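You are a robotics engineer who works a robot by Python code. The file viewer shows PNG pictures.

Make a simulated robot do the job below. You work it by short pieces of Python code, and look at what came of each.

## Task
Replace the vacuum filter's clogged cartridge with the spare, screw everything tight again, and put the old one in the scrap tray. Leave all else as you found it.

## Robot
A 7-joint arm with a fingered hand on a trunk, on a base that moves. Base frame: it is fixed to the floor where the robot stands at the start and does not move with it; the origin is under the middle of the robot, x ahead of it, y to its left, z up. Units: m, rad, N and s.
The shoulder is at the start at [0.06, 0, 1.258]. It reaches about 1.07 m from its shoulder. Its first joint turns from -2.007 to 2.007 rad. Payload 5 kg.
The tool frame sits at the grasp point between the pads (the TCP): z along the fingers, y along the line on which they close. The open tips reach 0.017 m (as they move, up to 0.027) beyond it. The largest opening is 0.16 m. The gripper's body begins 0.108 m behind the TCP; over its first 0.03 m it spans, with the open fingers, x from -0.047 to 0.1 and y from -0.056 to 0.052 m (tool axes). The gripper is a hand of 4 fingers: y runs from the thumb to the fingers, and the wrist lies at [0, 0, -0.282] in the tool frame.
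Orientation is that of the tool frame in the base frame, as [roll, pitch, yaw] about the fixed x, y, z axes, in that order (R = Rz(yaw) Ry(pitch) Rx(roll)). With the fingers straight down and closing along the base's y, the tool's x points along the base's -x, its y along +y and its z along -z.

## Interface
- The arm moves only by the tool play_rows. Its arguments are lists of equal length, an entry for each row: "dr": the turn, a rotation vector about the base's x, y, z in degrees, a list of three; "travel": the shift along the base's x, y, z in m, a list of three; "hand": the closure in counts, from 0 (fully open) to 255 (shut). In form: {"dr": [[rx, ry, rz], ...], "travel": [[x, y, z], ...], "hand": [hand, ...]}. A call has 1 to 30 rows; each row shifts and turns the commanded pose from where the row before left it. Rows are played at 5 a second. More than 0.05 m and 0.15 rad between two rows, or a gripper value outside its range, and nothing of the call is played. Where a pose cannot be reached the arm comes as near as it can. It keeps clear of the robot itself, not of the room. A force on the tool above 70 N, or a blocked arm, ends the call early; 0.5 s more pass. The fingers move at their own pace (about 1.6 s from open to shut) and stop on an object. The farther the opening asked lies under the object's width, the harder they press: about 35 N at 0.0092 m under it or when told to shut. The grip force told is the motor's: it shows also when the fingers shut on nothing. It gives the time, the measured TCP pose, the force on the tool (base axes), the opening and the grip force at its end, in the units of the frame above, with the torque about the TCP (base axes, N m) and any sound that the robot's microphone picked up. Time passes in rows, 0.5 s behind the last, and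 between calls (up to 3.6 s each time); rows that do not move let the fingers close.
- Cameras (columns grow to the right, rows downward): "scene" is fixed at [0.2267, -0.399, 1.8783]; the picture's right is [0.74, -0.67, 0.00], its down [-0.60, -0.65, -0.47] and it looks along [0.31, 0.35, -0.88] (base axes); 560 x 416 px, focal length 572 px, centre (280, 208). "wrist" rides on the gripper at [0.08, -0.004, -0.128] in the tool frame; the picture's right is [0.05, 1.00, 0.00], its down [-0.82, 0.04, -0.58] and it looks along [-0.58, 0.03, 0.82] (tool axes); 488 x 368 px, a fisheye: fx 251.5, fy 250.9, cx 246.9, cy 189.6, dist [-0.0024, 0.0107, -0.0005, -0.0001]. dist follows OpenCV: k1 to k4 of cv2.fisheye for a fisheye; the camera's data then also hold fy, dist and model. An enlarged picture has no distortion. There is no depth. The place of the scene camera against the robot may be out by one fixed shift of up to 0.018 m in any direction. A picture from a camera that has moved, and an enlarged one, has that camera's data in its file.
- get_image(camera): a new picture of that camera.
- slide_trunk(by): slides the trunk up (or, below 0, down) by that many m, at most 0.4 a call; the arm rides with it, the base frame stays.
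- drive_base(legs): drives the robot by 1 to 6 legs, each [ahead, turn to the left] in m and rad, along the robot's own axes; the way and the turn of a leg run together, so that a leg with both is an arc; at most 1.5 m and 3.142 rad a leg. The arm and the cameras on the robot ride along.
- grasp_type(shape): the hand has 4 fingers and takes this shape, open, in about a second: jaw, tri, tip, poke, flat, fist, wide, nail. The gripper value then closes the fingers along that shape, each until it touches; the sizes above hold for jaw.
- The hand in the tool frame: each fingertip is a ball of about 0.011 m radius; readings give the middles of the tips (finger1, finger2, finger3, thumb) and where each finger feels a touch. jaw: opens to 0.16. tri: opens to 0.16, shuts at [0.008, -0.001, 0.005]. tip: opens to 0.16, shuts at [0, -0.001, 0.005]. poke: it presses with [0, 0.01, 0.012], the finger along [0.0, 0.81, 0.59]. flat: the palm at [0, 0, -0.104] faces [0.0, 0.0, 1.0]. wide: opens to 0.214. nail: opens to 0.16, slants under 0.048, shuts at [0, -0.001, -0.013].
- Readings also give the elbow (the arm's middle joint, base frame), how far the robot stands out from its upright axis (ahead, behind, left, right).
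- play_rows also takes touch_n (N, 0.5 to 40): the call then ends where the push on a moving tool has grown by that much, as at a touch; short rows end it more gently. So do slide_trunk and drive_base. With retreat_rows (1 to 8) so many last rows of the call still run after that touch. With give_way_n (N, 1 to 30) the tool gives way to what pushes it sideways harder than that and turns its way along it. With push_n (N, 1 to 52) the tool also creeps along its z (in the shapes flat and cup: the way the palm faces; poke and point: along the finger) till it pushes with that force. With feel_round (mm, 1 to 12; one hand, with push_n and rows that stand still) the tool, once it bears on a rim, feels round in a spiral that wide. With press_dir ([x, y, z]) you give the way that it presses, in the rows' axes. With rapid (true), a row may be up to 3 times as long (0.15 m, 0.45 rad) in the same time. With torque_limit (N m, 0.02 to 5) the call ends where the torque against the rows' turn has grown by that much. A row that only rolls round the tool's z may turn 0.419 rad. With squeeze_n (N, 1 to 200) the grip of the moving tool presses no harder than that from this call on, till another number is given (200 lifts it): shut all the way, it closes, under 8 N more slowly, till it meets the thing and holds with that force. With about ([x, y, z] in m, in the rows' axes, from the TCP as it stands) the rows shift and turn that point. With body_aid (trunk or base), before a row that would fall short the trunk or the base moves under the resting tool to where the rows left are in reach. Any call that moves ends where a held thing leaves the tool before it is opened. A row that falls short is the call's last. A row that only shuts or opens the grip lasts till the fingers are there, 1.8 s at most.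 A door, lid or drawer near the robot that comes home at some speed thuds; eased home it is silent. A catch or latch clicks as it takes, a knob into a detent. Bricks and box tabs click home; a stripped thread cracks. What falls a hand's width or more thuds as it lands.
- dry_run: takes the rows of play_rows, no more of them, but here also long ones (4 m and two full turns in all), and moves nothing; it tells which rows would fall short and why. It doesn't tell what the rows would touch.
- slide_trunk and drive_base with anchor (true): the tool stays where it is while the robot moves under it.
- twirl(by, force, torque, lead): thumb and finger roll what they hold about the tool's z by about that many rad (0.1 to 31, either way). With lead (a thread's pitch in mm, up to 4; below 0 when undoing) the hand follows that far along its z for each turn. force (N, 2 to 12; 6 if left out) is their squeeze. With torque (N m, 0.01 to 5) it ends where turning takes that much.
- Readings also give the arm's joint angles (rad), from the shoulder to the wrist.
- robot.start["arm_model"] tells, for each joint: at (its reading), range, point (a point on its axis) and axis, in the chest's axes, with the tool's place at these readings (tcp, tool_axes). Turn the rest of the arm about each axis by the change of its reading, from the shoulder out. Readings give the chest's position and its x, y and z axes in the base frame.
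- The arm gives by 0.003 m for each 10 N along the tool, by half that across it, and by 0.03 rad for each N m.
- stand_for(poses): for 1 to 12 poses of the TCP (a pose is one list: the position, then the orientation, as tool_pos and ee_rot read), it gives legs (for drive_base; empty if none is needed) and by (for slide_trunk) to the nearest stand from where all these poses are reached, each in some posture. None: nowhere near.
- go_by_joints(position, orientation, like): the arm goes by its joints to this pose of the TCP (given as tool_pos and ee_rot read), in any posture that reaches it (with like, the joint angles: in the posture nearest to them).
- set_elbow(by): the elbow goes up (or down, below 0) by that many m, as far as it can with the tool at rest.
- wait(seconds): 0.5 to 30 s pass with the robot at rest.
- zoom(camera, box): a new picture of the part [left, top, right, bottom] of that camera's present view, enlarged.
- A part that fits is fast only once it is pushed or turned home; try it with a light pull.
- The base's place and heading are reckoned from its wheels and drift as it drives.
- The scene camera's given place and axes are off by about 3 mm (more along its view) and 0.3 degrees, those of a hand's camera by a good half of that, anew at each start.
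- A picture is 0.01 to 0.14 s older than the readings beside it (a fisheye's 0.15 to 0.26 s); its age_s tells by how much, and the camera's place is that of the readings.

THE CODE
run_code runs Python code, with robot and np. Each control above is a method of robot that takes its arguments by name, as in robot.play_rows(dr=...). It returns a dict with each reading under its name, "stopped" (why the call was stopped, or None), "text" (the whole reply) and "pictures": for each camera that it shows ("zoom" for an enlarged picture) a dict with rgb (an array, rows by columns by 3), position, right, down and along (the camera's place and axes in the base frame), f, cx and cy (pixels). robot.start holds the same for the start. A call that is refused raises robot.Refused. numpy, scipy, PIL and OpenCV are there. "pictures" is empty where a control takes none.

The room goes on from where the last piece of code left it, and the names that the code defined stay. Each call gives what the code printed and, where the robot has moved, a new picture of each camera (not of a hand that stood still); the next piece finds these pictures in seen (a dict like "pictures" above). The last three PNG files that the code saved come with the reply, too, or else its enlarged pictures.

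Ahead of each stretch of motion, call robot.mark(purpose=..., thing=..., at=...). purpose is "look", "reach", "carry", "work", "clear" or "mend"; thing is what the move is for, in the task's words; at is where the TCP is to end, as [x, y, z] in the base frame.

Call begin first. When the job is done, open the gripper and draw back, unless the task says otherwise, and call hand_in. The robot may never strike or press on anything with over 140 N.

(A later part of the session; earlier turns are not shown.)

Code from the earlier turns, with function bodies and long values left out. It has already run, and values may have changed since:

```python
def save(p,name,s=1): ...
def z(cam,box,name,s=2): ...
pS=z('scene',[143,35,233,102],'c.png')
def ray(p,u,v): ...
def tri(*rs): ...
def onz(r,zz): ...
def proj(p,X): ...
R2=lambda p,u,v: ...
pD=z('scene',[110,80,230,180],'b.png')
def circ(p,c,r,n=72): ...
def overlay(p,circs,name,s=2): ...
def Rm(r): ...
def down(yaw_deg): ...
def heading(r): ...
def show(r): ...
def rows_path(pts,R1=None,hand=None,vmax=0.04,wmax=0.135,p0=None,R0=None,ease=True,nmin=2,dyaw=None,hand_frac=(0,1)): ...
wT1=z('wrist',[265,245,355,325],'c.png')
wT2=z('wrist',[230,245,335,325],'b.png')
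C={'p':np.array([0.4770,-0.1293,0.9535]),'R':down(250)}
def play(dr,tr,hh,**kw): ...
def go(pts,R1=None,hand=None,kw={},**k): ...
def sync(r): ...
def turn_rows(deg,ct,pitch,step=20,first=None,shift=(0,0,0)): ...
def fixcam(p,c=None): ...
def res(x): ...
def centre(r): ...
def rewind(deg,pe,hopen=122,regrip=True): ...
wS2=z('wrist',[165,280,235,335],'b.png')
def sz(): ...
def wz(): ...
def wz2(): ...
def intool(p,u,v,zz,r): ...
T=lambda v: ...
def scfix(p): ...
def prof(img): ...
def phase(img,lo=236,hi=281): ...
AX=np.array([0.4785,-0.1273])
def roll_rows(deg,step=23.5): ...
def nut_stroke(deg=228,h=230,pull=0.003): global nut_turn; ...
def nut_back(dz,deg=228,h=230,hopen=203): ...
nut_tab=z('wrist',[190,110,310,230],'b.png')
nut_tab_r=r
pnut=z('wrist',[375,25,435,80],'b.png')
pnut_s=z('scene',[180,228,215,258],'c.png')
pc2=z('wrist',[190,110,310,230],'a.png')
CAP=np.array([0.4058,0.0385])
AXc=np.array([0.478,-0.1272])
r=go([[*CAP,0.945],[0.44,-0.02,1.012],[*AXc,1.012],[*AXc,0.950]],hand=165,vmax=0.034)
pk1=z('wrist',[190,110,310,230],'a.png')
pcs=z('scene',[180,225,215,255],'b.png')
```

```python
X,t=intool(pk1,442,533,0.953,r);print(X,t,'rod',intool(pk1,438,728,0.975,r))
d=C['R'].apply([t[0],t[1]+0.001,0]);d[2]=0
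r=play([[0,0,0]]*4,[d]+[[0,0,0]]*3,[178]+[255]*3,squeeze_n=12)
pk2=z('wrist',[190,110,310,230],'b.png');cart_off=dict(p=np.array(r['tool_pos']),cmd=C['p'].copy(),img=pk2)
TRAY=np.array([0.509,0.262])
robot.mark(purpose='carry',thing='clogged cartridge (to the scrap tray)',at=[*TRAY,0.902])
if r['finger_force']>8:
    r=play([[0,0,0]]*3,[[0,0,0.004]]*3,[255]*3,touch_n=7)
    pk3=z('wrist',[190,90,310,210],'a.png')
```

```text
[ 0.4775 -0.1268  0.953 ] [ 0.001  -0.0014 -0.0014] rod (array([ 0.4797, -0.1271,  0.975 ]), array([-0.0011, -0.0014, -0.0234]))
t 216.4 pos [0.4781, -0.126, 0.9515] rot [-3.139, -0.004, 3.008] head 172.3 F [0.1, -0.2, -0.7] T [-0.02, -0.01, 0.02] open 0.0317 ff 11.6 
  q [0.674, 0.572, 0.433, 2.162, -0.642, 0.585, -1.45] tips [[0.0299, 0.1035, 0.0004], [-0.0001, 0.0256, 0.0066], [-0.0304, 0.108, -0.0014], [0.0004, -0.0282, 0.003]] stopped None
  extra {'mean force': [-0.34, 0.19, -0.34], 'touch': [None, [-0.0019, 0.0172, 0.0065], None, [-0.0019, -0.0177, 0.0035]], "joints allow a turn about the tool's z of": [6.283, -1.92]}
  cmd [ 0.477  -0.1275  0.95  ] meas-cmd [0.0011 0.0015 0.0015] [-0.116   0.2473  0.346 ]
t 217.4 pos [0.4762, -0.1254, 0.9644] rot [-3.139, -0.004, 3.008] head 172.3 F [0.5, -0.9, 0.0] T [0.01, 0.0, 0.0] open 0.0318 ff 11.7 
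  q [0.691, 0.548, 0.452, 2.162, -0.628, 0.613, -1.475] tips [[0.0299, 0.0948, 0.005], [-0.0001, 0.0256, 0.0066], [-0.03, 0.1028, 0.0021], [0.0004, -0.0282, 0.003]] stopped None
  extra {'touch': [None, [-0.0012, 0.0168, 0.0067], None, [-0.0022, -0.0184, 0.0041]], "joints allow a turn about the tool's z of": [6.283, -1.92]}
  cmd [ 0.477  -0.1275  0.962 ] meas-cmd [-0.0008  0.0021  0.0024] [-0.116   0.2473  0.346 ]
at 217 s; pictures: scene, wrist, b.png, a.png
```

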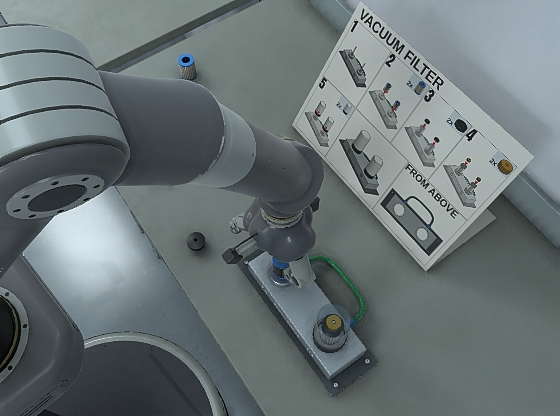

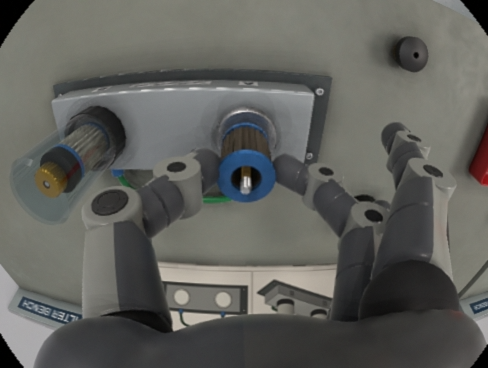

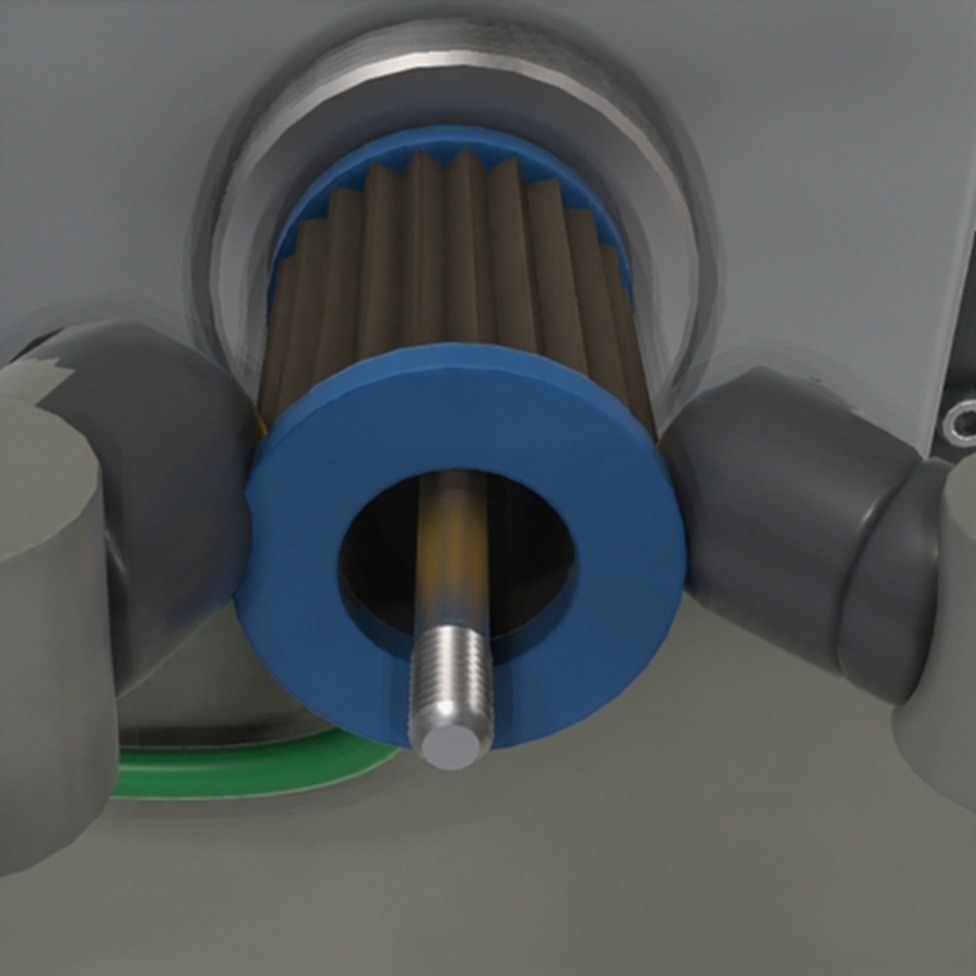

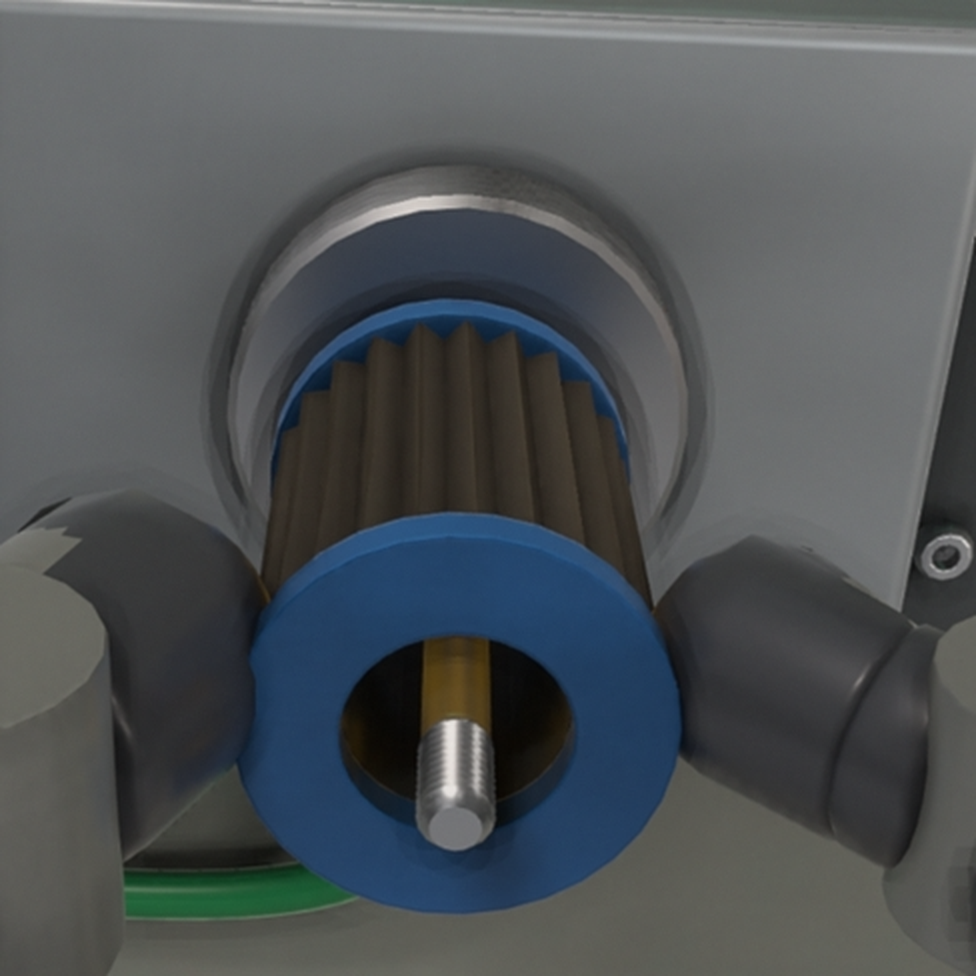

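```python
TRAY=np.array([0.511,0.264]);x,y=C['p'][:2]
r=go([[x,y,1.07],[0.505,0.19,1.03],[*TRAY,0.98],[*TRAY,0.916]],vmax=0.04)
seat=z('scene',[255,240,315,290],'b.png')
r=play([[0,0,0]]*10,[[0,0,-0.0025]]*10,[255]*10,touch_n=2.5)
pk4=z('wrist',[130,70,400,290],'a.png')
```

```text
16 rows
t 221.1 pos [0.5096, 0.2637, 0.9169] rot [-3.139, -0.004, 3.008] head 172.3 F [0.3, 0.0, 0.1] T [0.01, 0.02, 0.01] open 0.0317 ff 12.2 
  q [-0.147, 0.796, 0.475, 1.874, -0.782, 0.719, -0.625] tips [[0.0299, 0.0948, 0.005], [-0.0001, 0.0256, 0.0066], [-0.03, 0.1028, 0.0021], [0.0004, -0.0282, 0.003]] stopped None
  extra {'touch': [None, [-0.0023, 0.0173, 0.0064], None, [-0.0031, -0.0178, 0.004]], "joints allow a turn about the tool's z of": [5.411, -2.618]}
  cmd [0.511 0.264 0.916] meas-cmd [-0.0014 -0.0003  0.0009] [-0.116   0.2473  0.346 ]
t 223.4 pos [0.5118, 0.2653, 0.9014] rot [-3.141, -0.004, 3.008] head 172.3 F [0.2, -0.3, 1.5] T [-0.01, -0.02, -0.01] open 0.0318 ff 12.0 
  q [-0.166, 0.829, 0.454, 1.862, -0.791, 0.691, -0.602] tips [[0.0299, 0.0948, 0.005], [0.0, 0.0245, 0.0066], [-0.03, 0.1028, 0.0021], [0.0004, -0.028, 0.0037]] stopped stopped in row 9: the force on the tool changed by as much as was asked; the commanded pose now lies on the row's line, as far along as the tool got
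  extra {'touch': [None, [-0.0022, 0.0168, 0.0061], None, [-0.0026, -0.0183, 0.0046]], "joints allow a turn about the tool's z of": [5.236, -2.618], 'stopped in row 9': "the force on the tool changed by as much as was asked; the commanded pose now lies on the row's line, as far along as the tool got"}
  cmd [0.5118 0.2653 0.9014] meas-cmd [0. 0. 0.] [0. 0. 0.]
at 223 s; pictures: scene, wrist, b.png, a.png
```

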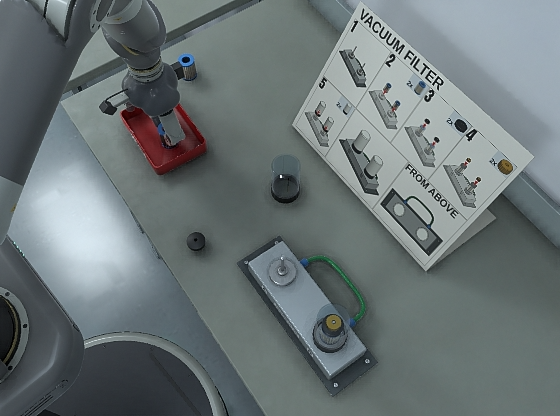

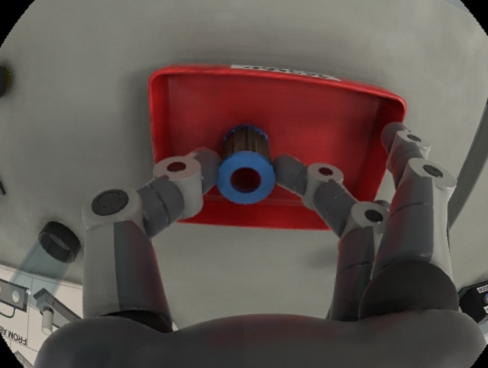

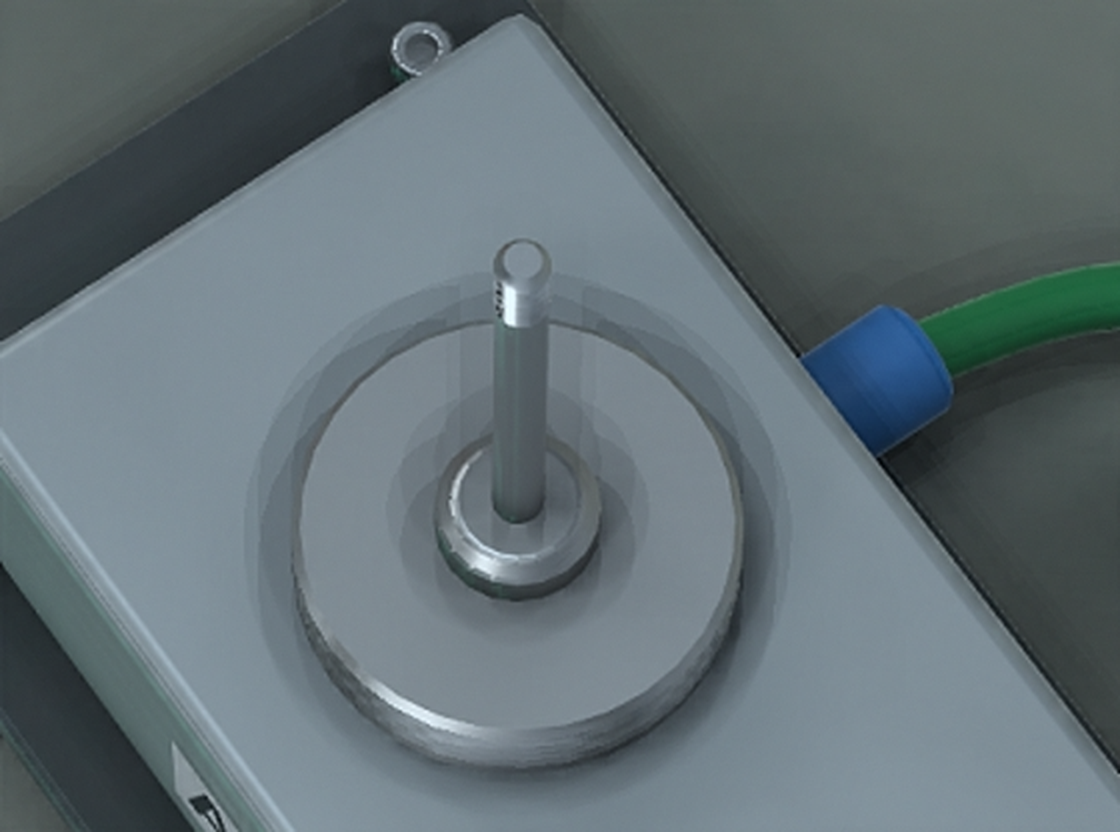

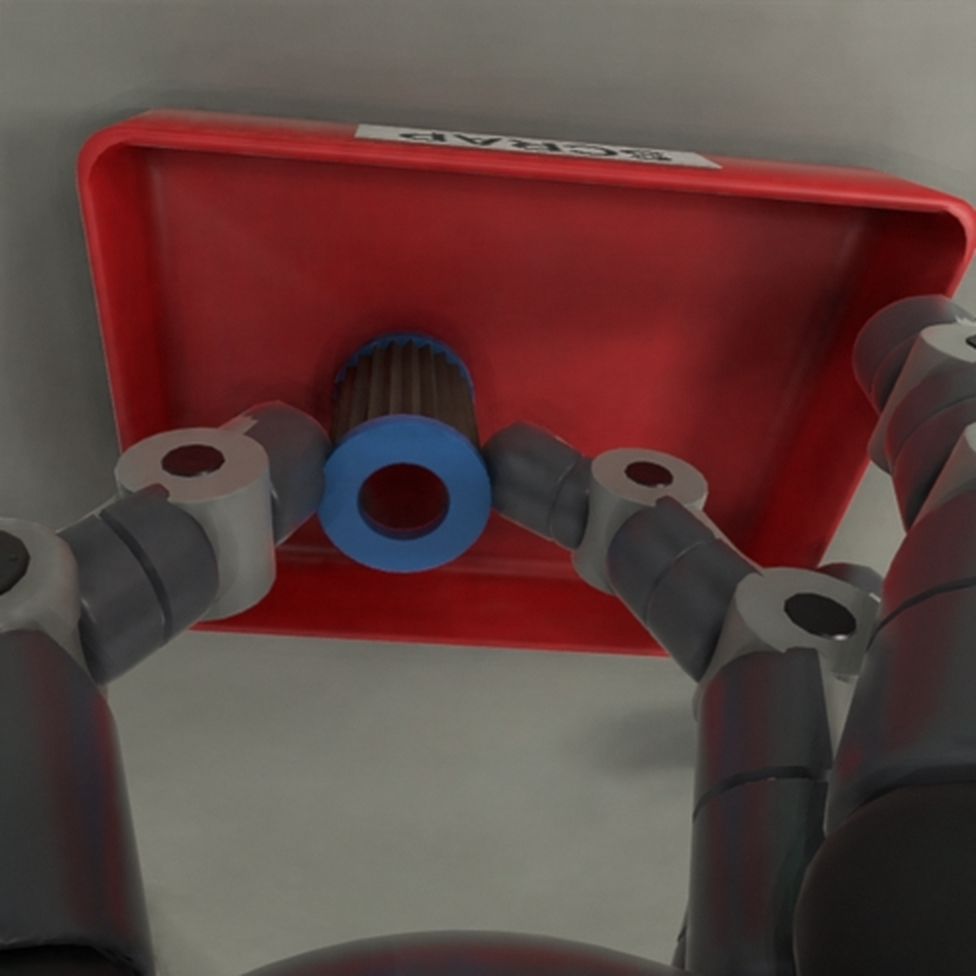

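```python
C['p']=np.array([*TRAY,0.900]);C['R']=down(172)
robot.mark(purpose='clear',thing='clogged cartridge',at=[*TRAY,0.95])
r=play([[0,0,0]],[[0,0,0]],[160])
SP=np.array([0.658,0.387])
robot.mark(purpose='reach',thing='spare cartridge',at=[*SP,0.899])
r=go([[*TRAY,0.97],[0.63,0.364,0.965],[*SP,0.935]],hand=150,vmax=0.034)
ps1=z('wrist',[190,80,310,200],'a.png')
```

```text
t 224.9 pos [0.5118, 0.2653, 0.9011] rot [-3.139, -0.004, 3.008] head 172.3 F [-0.2, 0.8, -0.1] T [0.01, -0.04, 0.02] open 0.0598 ff 0.1 
  q [-0.166, 0.831, 0.454, 1.862, -0.792, 0.691, -0.602] tips [[0.0304, 0.1193, -0.0111], [0.0005, 0.0403, 0.0057], [-0.0297, 0.1229, -0.0144], [0.0003, -0.0417, 0.0041]] stopped None
  extra {'mean force': [0.03, -0.08, 0.71], "joints allow a turn about the tool's z of": [5.236, -2.618]}
  cmd [0.511 0.264 0.9  ] meas-cmd [0.0008 0.0013 0.0011] [-0.116   0.2473  0.346 ]
10 rows
t 227.4 pos [0.6584, 0.3873, 0.9358] rot [-3.137, -0.005, 3.008] head 172.3 F [-0.2, -0.4, 0.4] T [-0.01, 0.07, -0.01] open 0.0652 ff 0.2 
  q [-0.351, 1.143, 0.454, 1.047, -0.819, 1.236, -0.976] tips [[0.0302, 0.1239, -0.0151], [0.0006, 0.0426, 0.0066], [-0.0294, 0.1234, -0.0147], [-0.0003, -0.0451, 0.0039]] stopped None
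  extra {"joints allow a turn about the tool's z of": [4.887, -2.094]}
  cmd [0.658 0.387 0.935] meas-cmd [0.0004 0.0003 0.0008] [-0.2217  0.3196  0.3464]
at 227 s; pictures: scene, wrist, a.png
```

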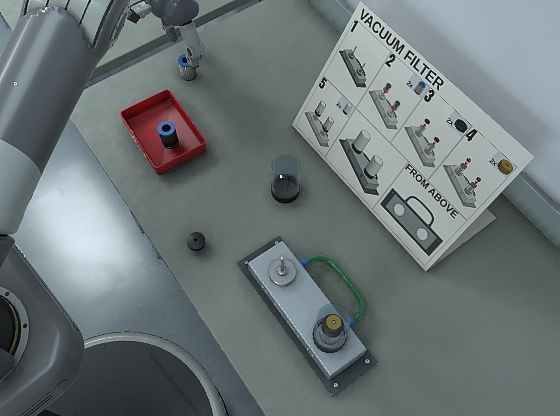

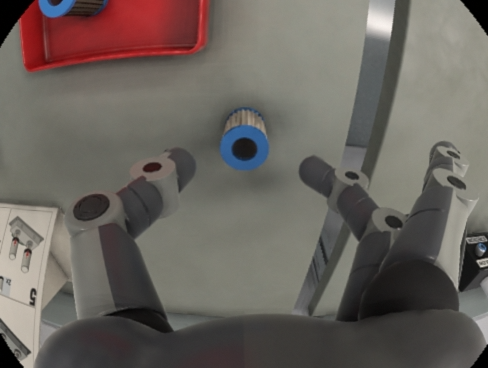

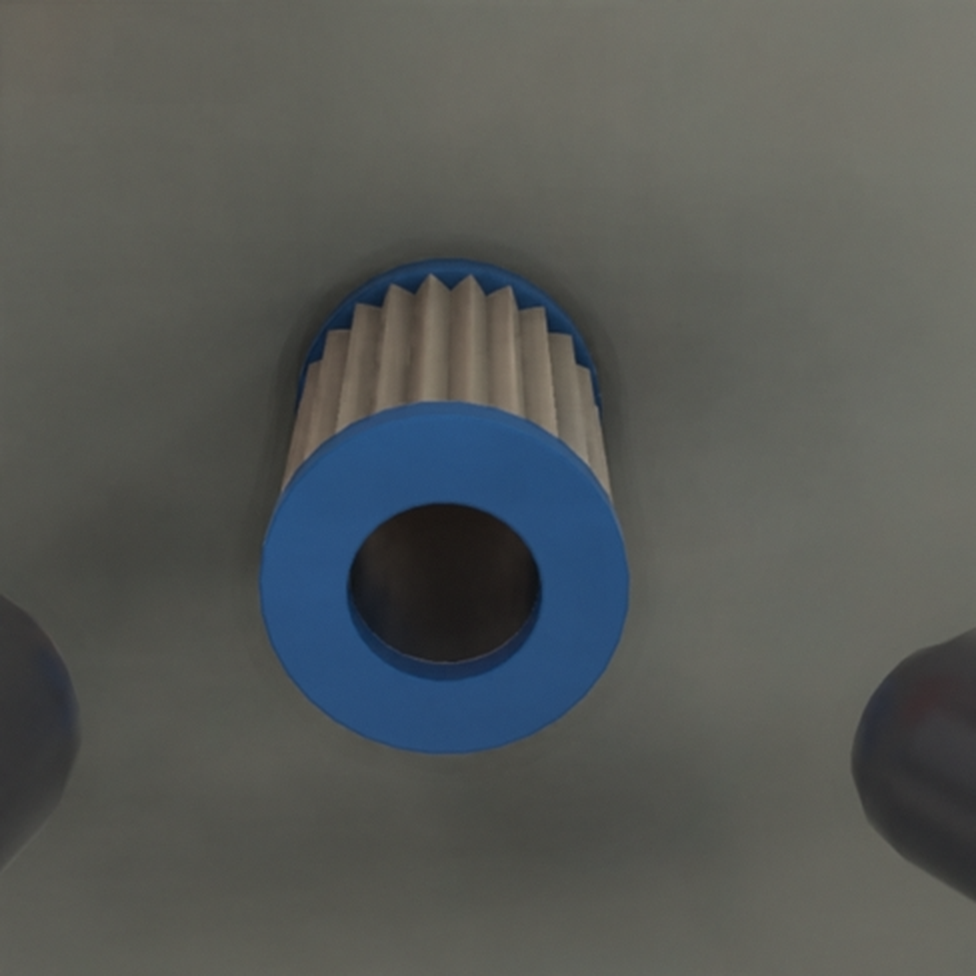

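```python
X,t=intool(ps1,445,593,0.9015,r);print(X,t, tri(R2(scfix(pS),535,308),R2(fixcam(ps1),445,593)))
print('old ref',intool(pk2,456,566,0.953,dict(tool_pos=cart_off['p'],ee_rot=[-3.139,-0.004,3.008])))
pt=X-C['R'].apply([0.0005,-0.001,0]);pt[2]=0.8985
r=go([pt],hand=175,vmax=0.012,hand_frac=(0.3,1))
ps2=z('wrist',[190,110,310,230],'a.png')
```

```text
[0.6564 0.3855 0.9015] [ 0.0016 -0.0019  0.0343] (array([0.6571, 0.3855, 0.9015]), [0.0007, 0.0007])
old ref (array([ 0.4775, -0.126 ,  0.953 ]), array([ 0.0006, -0.0001, -0.0015]))
5 rows
t 228.8 pos [0.657, 0.388, 0.8998] rot [-3.139, -0.004, 3.008] head 172.3 F [0.2, -0.7, -0.9] T [0.01, 0.0, 0.0] open 0.0494 ff 0.1 
  q [-0.356, 1.196, 0.445, 1.04, -0.815, 1.178, -0.948] tips [[0.0295, 0.1215, -0.0114], [0.0005, 0.0319, 0.0053], [-0.0289, 0.121, -0.0111], [0.0005, -0.0374, 0.004]] stopped None
  extra {"joints allow a turn about the tool's z of": [4.887, -2.094]}
  cmd [0.657  0.3864 0.8985] meas-cmd [-0.      0.0016  0.0013] [-0.116   0.2473  0.346 ]
at 229 s; pictures: scene, wrist, a.png
```

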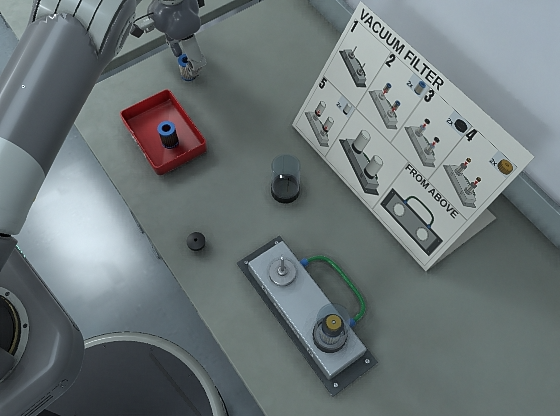

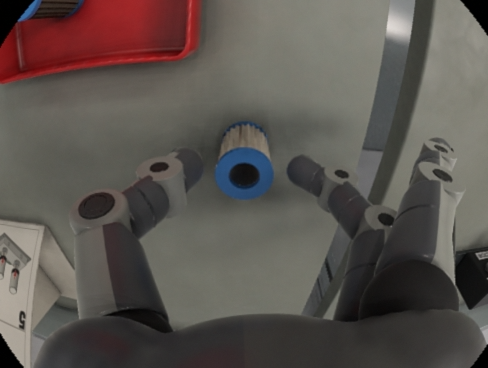

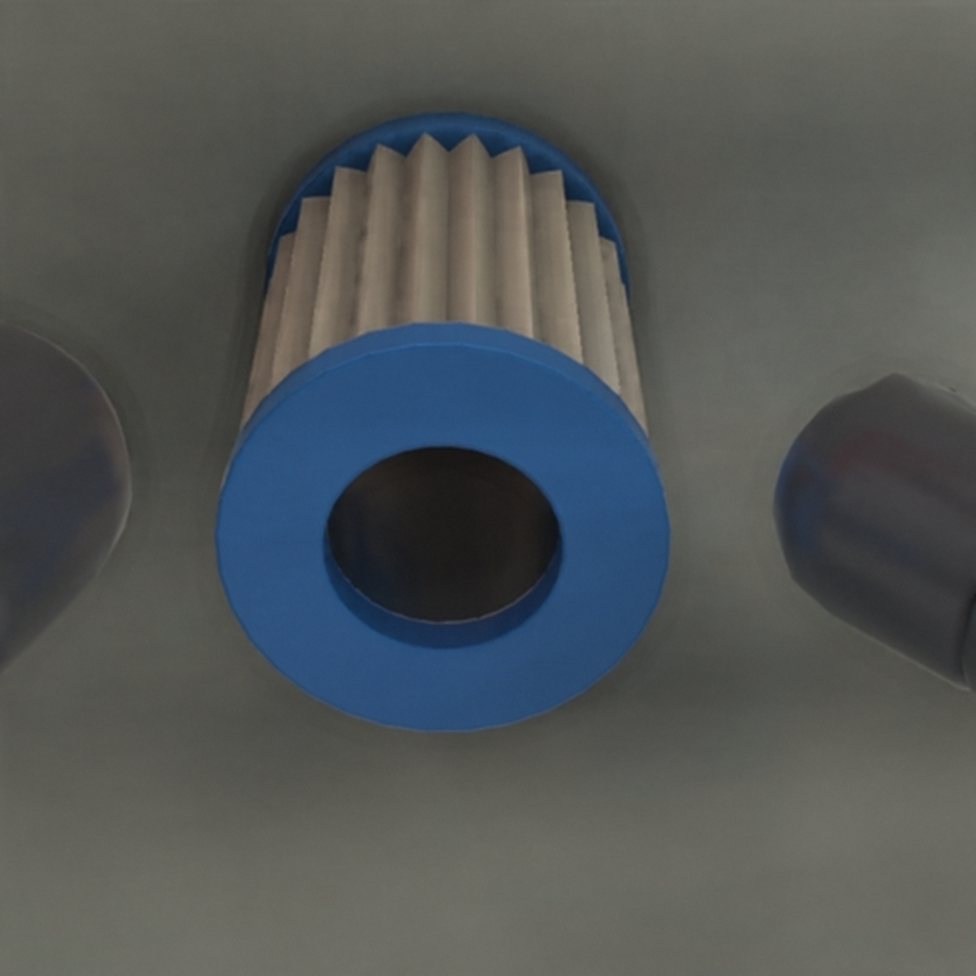

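```python
r=play([[0,0,0]]*4,[[0,-0.001,0]]+[[0,0,0]]*3,[182]+[255]*3,squeeze_n=12)
ps3=z('wrist',[190,110,310,230],'b.png')
robot.mark(purpose='carry',thing='spare cartridge (onto the rod)',at=[*AX,0.951])
if r['finger_force']>8:
    x,y=C['p'][:2]
    r=go([[x,y,0.96],[0.58,0.17,1.06],[0.4785,-0.127,1.065],[0.4785,-0.1275,1.04]],vmax=0.042)
    ps4=z('wrist',[190,90,310,210],'a.png');ps4s=z('scene',[250,225,320,290],'c.png')
```

```text
t 230.6 pos [0.6573, 0.3856, 0.8997] rot [-3.139, -0.004, 3.008] head 172.3 F [-0.4, -0.3, 0.0] T [0.01, 0.0, -0.02] open 0.0304 ff 12.0 
  q [-0.354, 1.194, 0.445, 1.045, -0.815, 1.175, -0.948] tips [[0.0303, 0.1096, -0.002], [0.0001, 0.024, 0.0052], [-0.0298, 0.1088, -0.0024], [-0.0001, -0.0284, 0.0043]] stopped None
  extra {'mean force': [-0.19, -0.08, 0.29], 'touch': [None, [-0.0001, 0.0165, 0.005], None, [-0.0007, -0.0181, 0.004]], "joints allow a turn about the tool's z of": [4.887, -2.094]}
  cmd [0.657  0.3854 0.8985] meas-cmd [0.0003 0.0002 0.0012] [-0.116   0.2473  0.346 ]
17 rows
t 234.5 pos [0.4785, -0.1274, 1.0438] rot [-3.141, -0.004, 3.008] head 172.3 F [-0.2, 0.7, -0.1] T [0.0, -0.02, 0.01] open 0.0304 ff 12.4 
  q [0.766, 0.379, 0.531, 2.14, -0.508, 0.81, -1.684] tips [[0.0302, 0.1024, 0.0023], [0.0001, 0.024, 0.0052], [-0.0302, 0.0997, 0.0029], [-0.0001, -0.0284, 0.0043]] stopped None
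  extra {'touch': [None, [-0.0006, 0.0153, 0.0058], None, [-0.0008, -0.018, 0.0043]], "joints allow a turn about the tool's z of": [6.283, -1.745]}
  cmd [ 0.4785 -0.1275  1.04  ] meas-cmd [0.     0.0001 0.0038] [-0.0024  0.2317  0.3458]
at 235 s; pictures: scene, wrist, b.png, a.png, c.png
```

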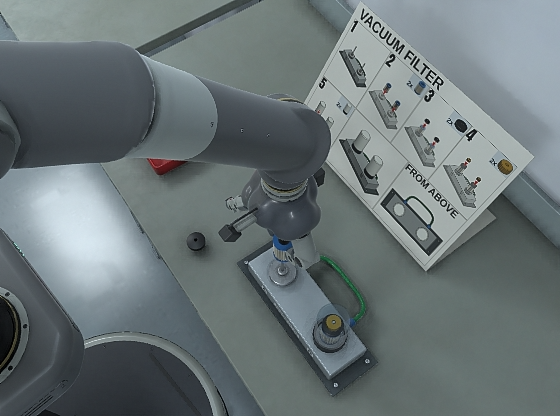

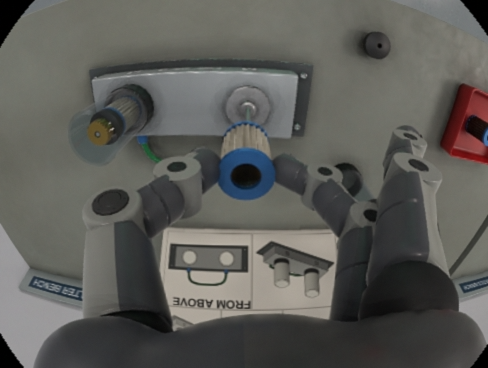

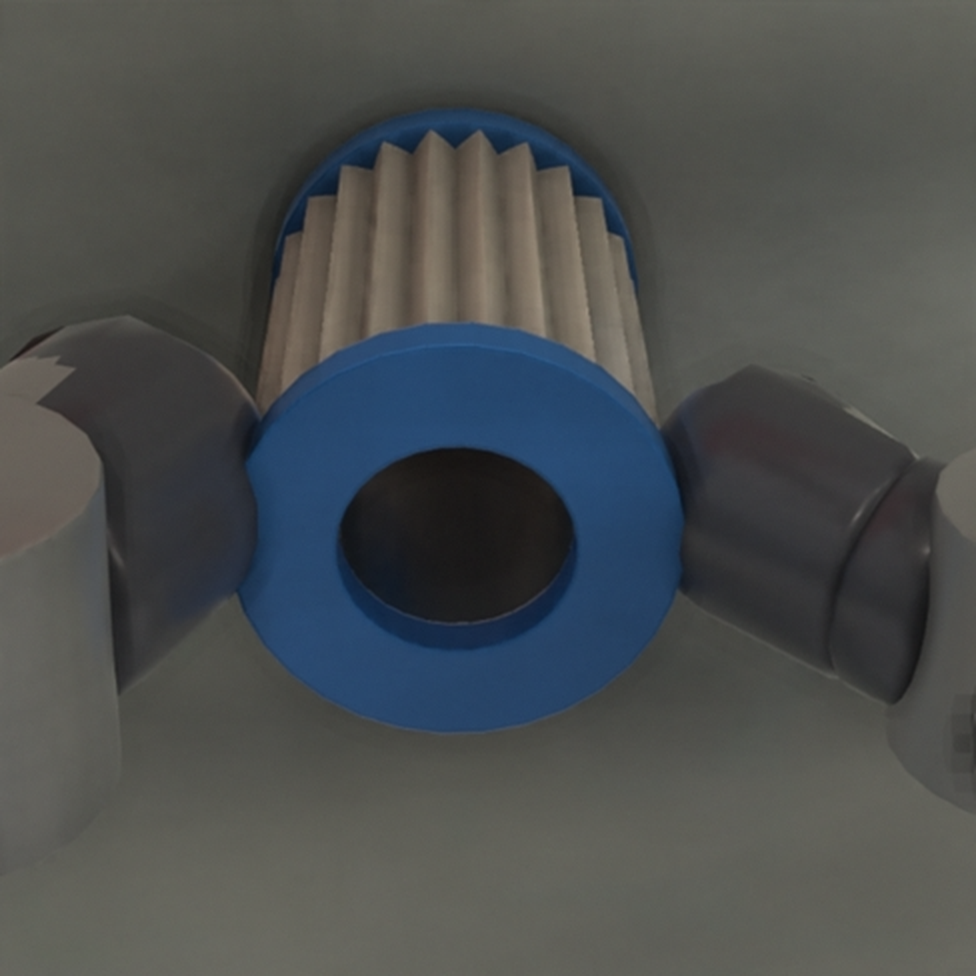

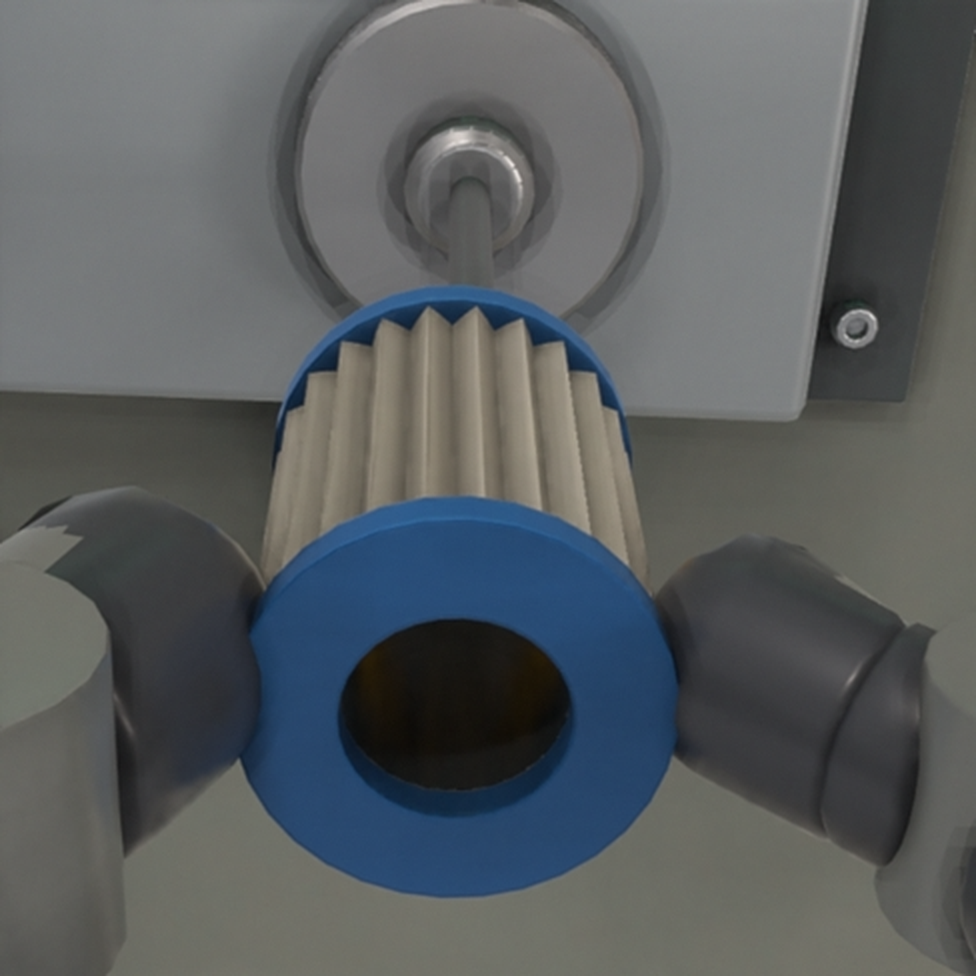

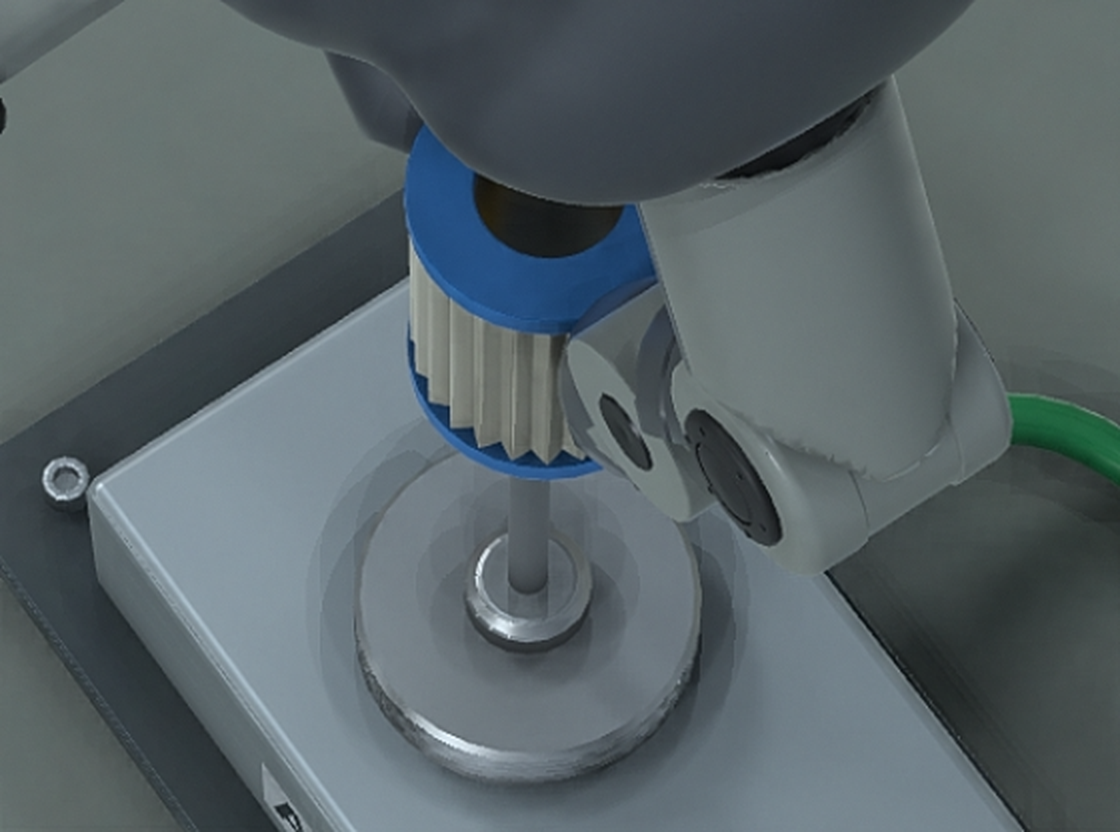

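```python
r=go([[0.4792,-0.1268,1.03],[0.4792,-0.1270,0.964]],vmax=0.014)
ps5=z('wrist',[190,110,310,230],'a.png');ps5s=z('scene',[255,240,315,290],'b.png')
```

```text
8 rows
t 236.5 pos [0.4792, -0.1254, 0.9655] rot [-3.139, -0.004, 3.008] head 172.3 F [0.2, -0.6, -0.2] T [0.0, 0.02, 0.0] open 0.0304 ff 11.6 
  q [0.667, 0.539, 0.426, 2.157, -0.593, 0.616, -1.504] tips [[0.0302, 0.1024, 0.0023], [0.0001, 0.024, 0.0052], [-0.0302, 0.0997, 0.0029], [-0.0001, -0.0284, 0.0043]] stopped None
  extra {'touch': [None, [0.0005, 0.0158, 0.0061], None, [-0.0008, -0.0175, 0.0042]], "joints allow a turn about the tool's z of": [6.283, -1.745]}
  cmd [ 0.4792 -0.127   0.964 ] meas-cmd [0.     0.0016 0.0015] [-0.116   0.2473  0.346 ]
at 237 s; pictures: scene, wrist, a.png, b.png
```

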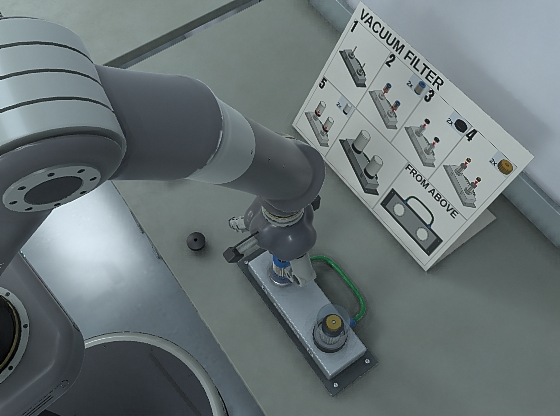

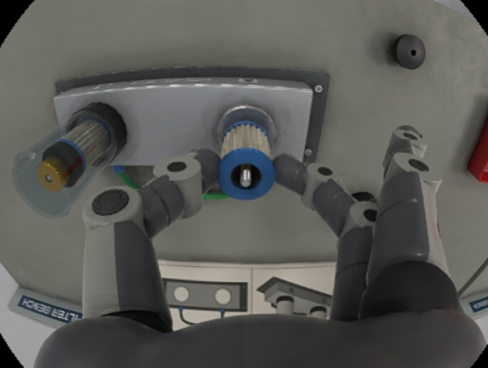

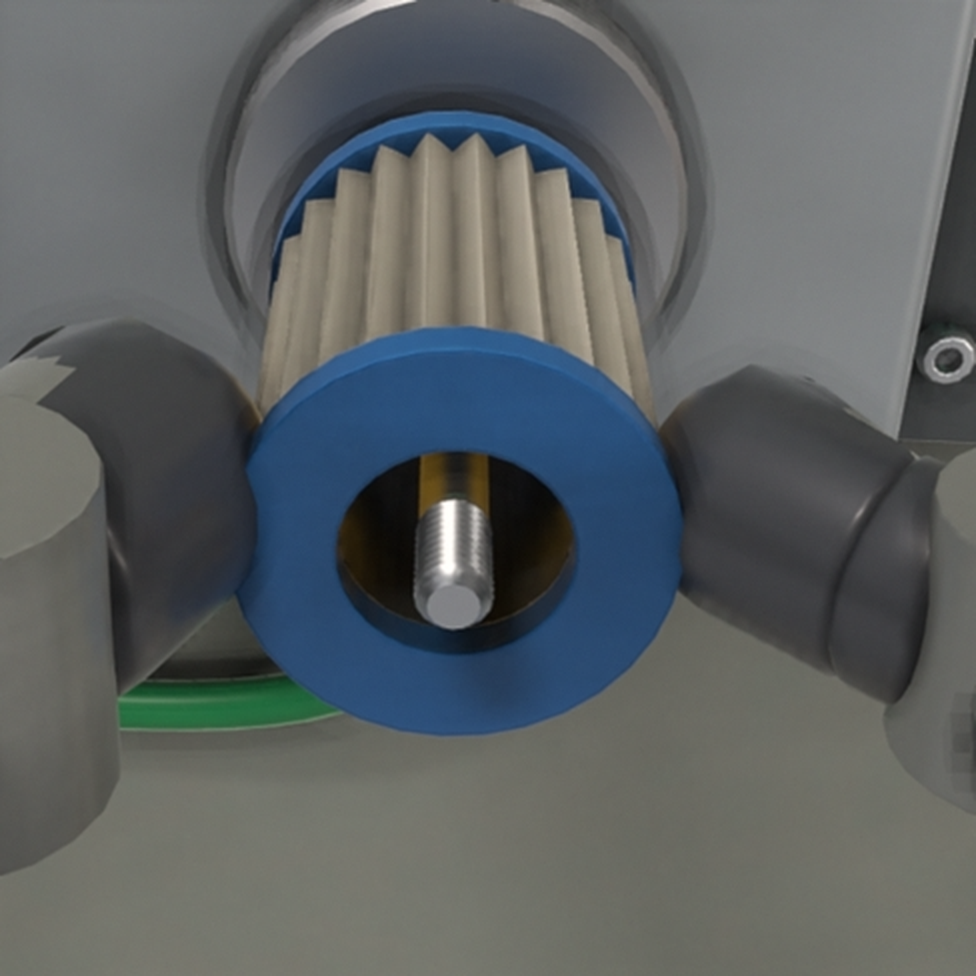

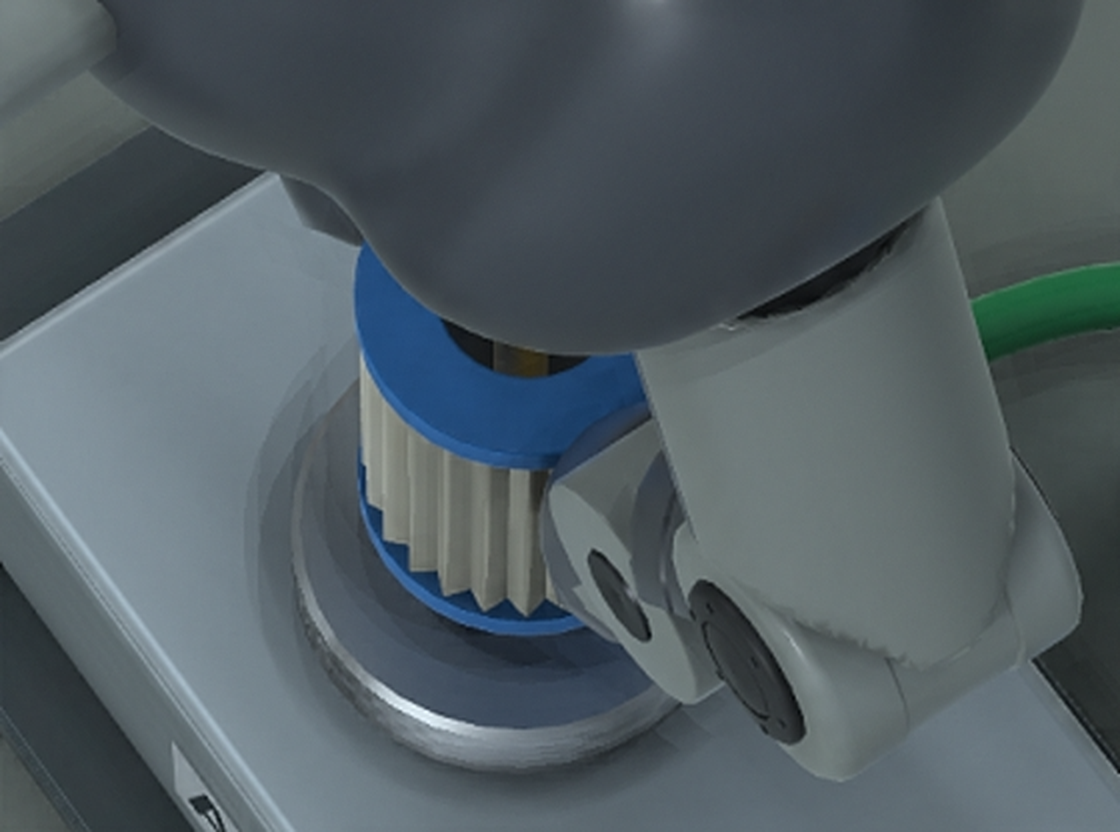

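```python
r=play([[0,0,0]]*9,[[-0.0004,0,-0.0025]]+[[0,0,-0.0025]]*8,[255]*9,touch_n=4)
ps6=z('wrist',[190,110,310,230],'a.png');ps6s=z('scene',[255,240,315,290],'b.png')
```

```text
t 238.5 pos [0.4783, -0.1265, 0.9528] rot [-3.141, -0.004, 3.008] head 172.3 F [0.2, 0.1, 1.7] T [0.02, 0.05, 0.02] open 0.0306 ff 12.3 
  q [0.649, 0.567, 0.405, 2.159, -0.607, 0.581, -1.48] tips [[0.0302, 0.1024, 0.0023], [0.0001, 0.024, 0.0052], [-0.0302, 0.0997, 0.0029], [-0.0001, -0.0284, 0.0043]] stopped stopped in row 7: the force on the tool changed by as much as was asked; the commanded pose now lies on the row's line, as far along as the tool got
  extra {'touch': [None, [0.0001, 0.016, 0.0058], None, [-0.0008, -0.0185, 0.0044]], "joints allow a turn about the tool's z of": [6.283, -1.92], 'stopped in row 7': "the force on the tool changed by as much as was asked; the commanded pose now lies on the row's line, as far along as the tool got"}
  cmd [ 0.4783 -0.1265  0.9528] meas-cmd [0. 0. 0.] [0. 0. 0.]
at 238 s; pictures: scene, wrist, a.png, b.png
```

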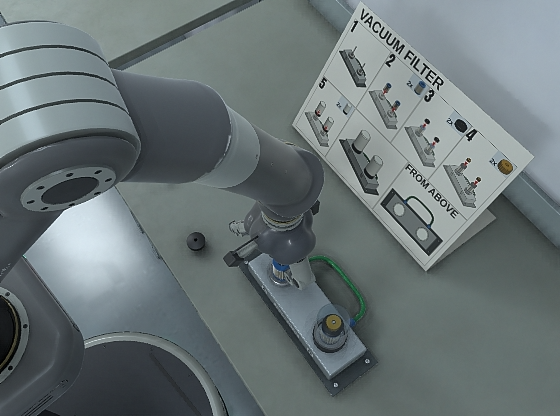

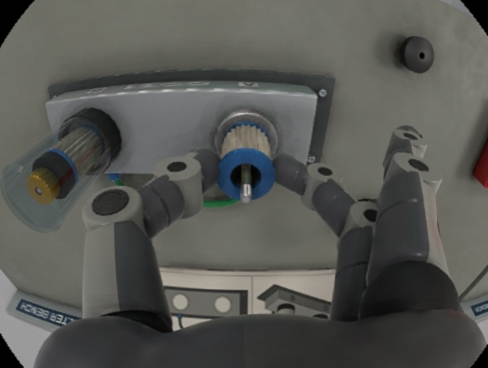

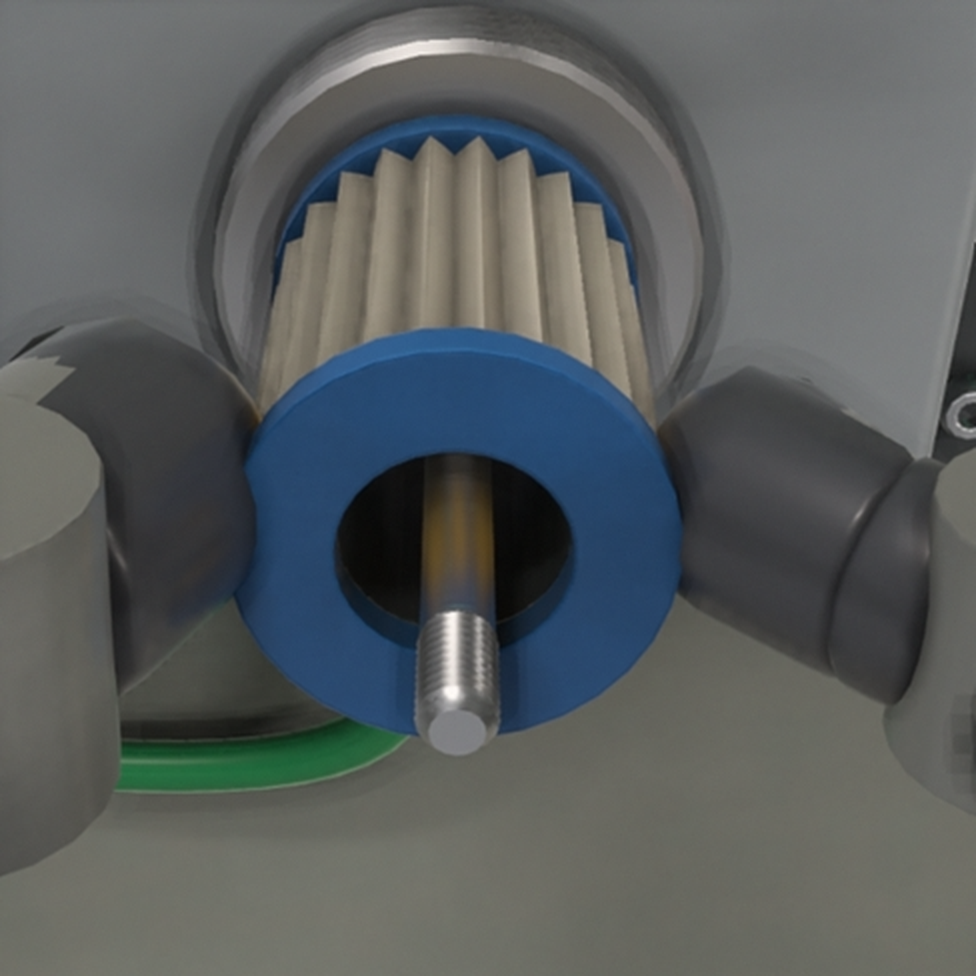

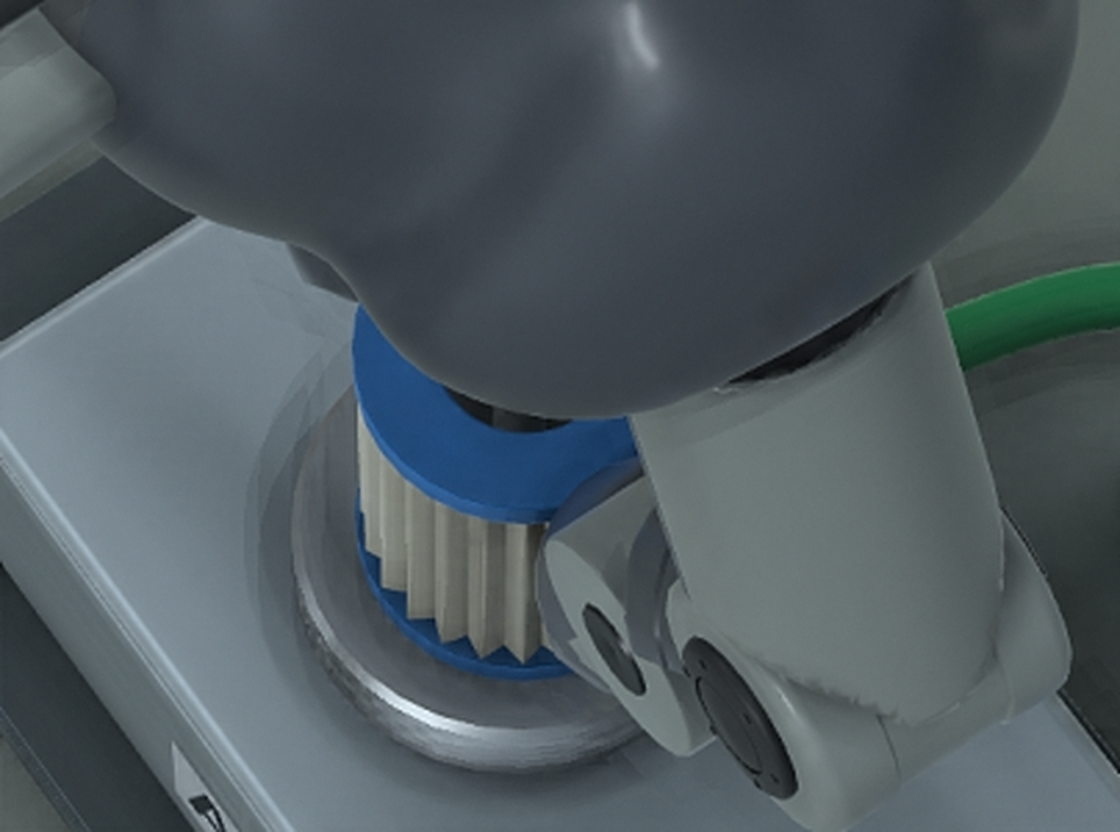

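```python
C['p']=np.array([0.4788,-0.1270,0.951]);C['R']=down(172)
robot.mark(purpose='clear',thing='spare cartridge',at=[*AX,1.01])
r=play([[0,0,0]],[[0,0,0]],[160])
Xc=onz(R2(scfix(pcs),511,414),0.873);print('cap by scene',Xc)
CAP2=np.array([0.4068,0.0383])
robot.mark(purpose='reach',thing='black cap',at=[*CAP2,0.872])
x,y=C['p'][:2]
r=go([[x,y,1.03],[0.44,-0.03,1.0],[*CAP2,0.94],[*CAP2,0.8705]],hand=170,vmax=0.034,hand_frac=(0.6,1))
pc6=z('wrist',[190,110,310,230],'a.png');pc6s=z('scene',[255,240,315,290],'b.png')
```

```text
t 240.2 pos [0.4783, -0.1266, 0.9525] rot [-3.139, -0.004, 3.008] head 172.3 F [-0.6, 0.2, 0.7] T [-0.01, -0.01, -0.01] open 0.0592 ff 0.1 
  q [0.649, 0.567, 0.405, 2.159, -0.607, 0.581, -1.478] tips [[0.0301, 0.1207, -0.0123], [0.0, 0.0394, 0.0063], [-0.0295, 0.1206, -0.0109], [0.0007, -0.0413, 0.0035]] stopped None
  extra {'mean force': [-0.06, 0.0, 0.39], "joints allow a turn about the tool's z of": [6.283, -1.92]}
  cmd [ 0.4788 -0.127   0.951 ] meas-cmd [-0.0005  0.0004  0.0015] [-0.116   0.2473  0.346 ]
cap by scene [0.4068 0.0404 0.873 ]
12 rows
t 243.1 pos [0.4046, 0.0375, 0.8718] rot [-3.141, -0.004, 3.008] head 172.3 F [0.2, -1.0, 0.2] T [0.0, -0.01, -0.02] open 0.054 ff 0.0 
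  q [0.038, 0.656, 0.154, 2.377, -0.712, 0.173, -0.733] tips [[0.0307, 0.1252, -0.0151], [0.0, 0.0383, 0.0071], [-0.0308, 0.1251, -0.0144], [0.0, -0.0399, 0.0038]] stopped None
  extra {"joints allow a turn about the tool's z of": [5.76, -2.793]}
  cmd [0.4068 0.0383 0.8705] meas-cmd [-0.0022 -0.0008  0.0013] [-0.0024  0.2317  0.3458]
at 243 s; pictures: scene, wrist, a.png, b.png
```

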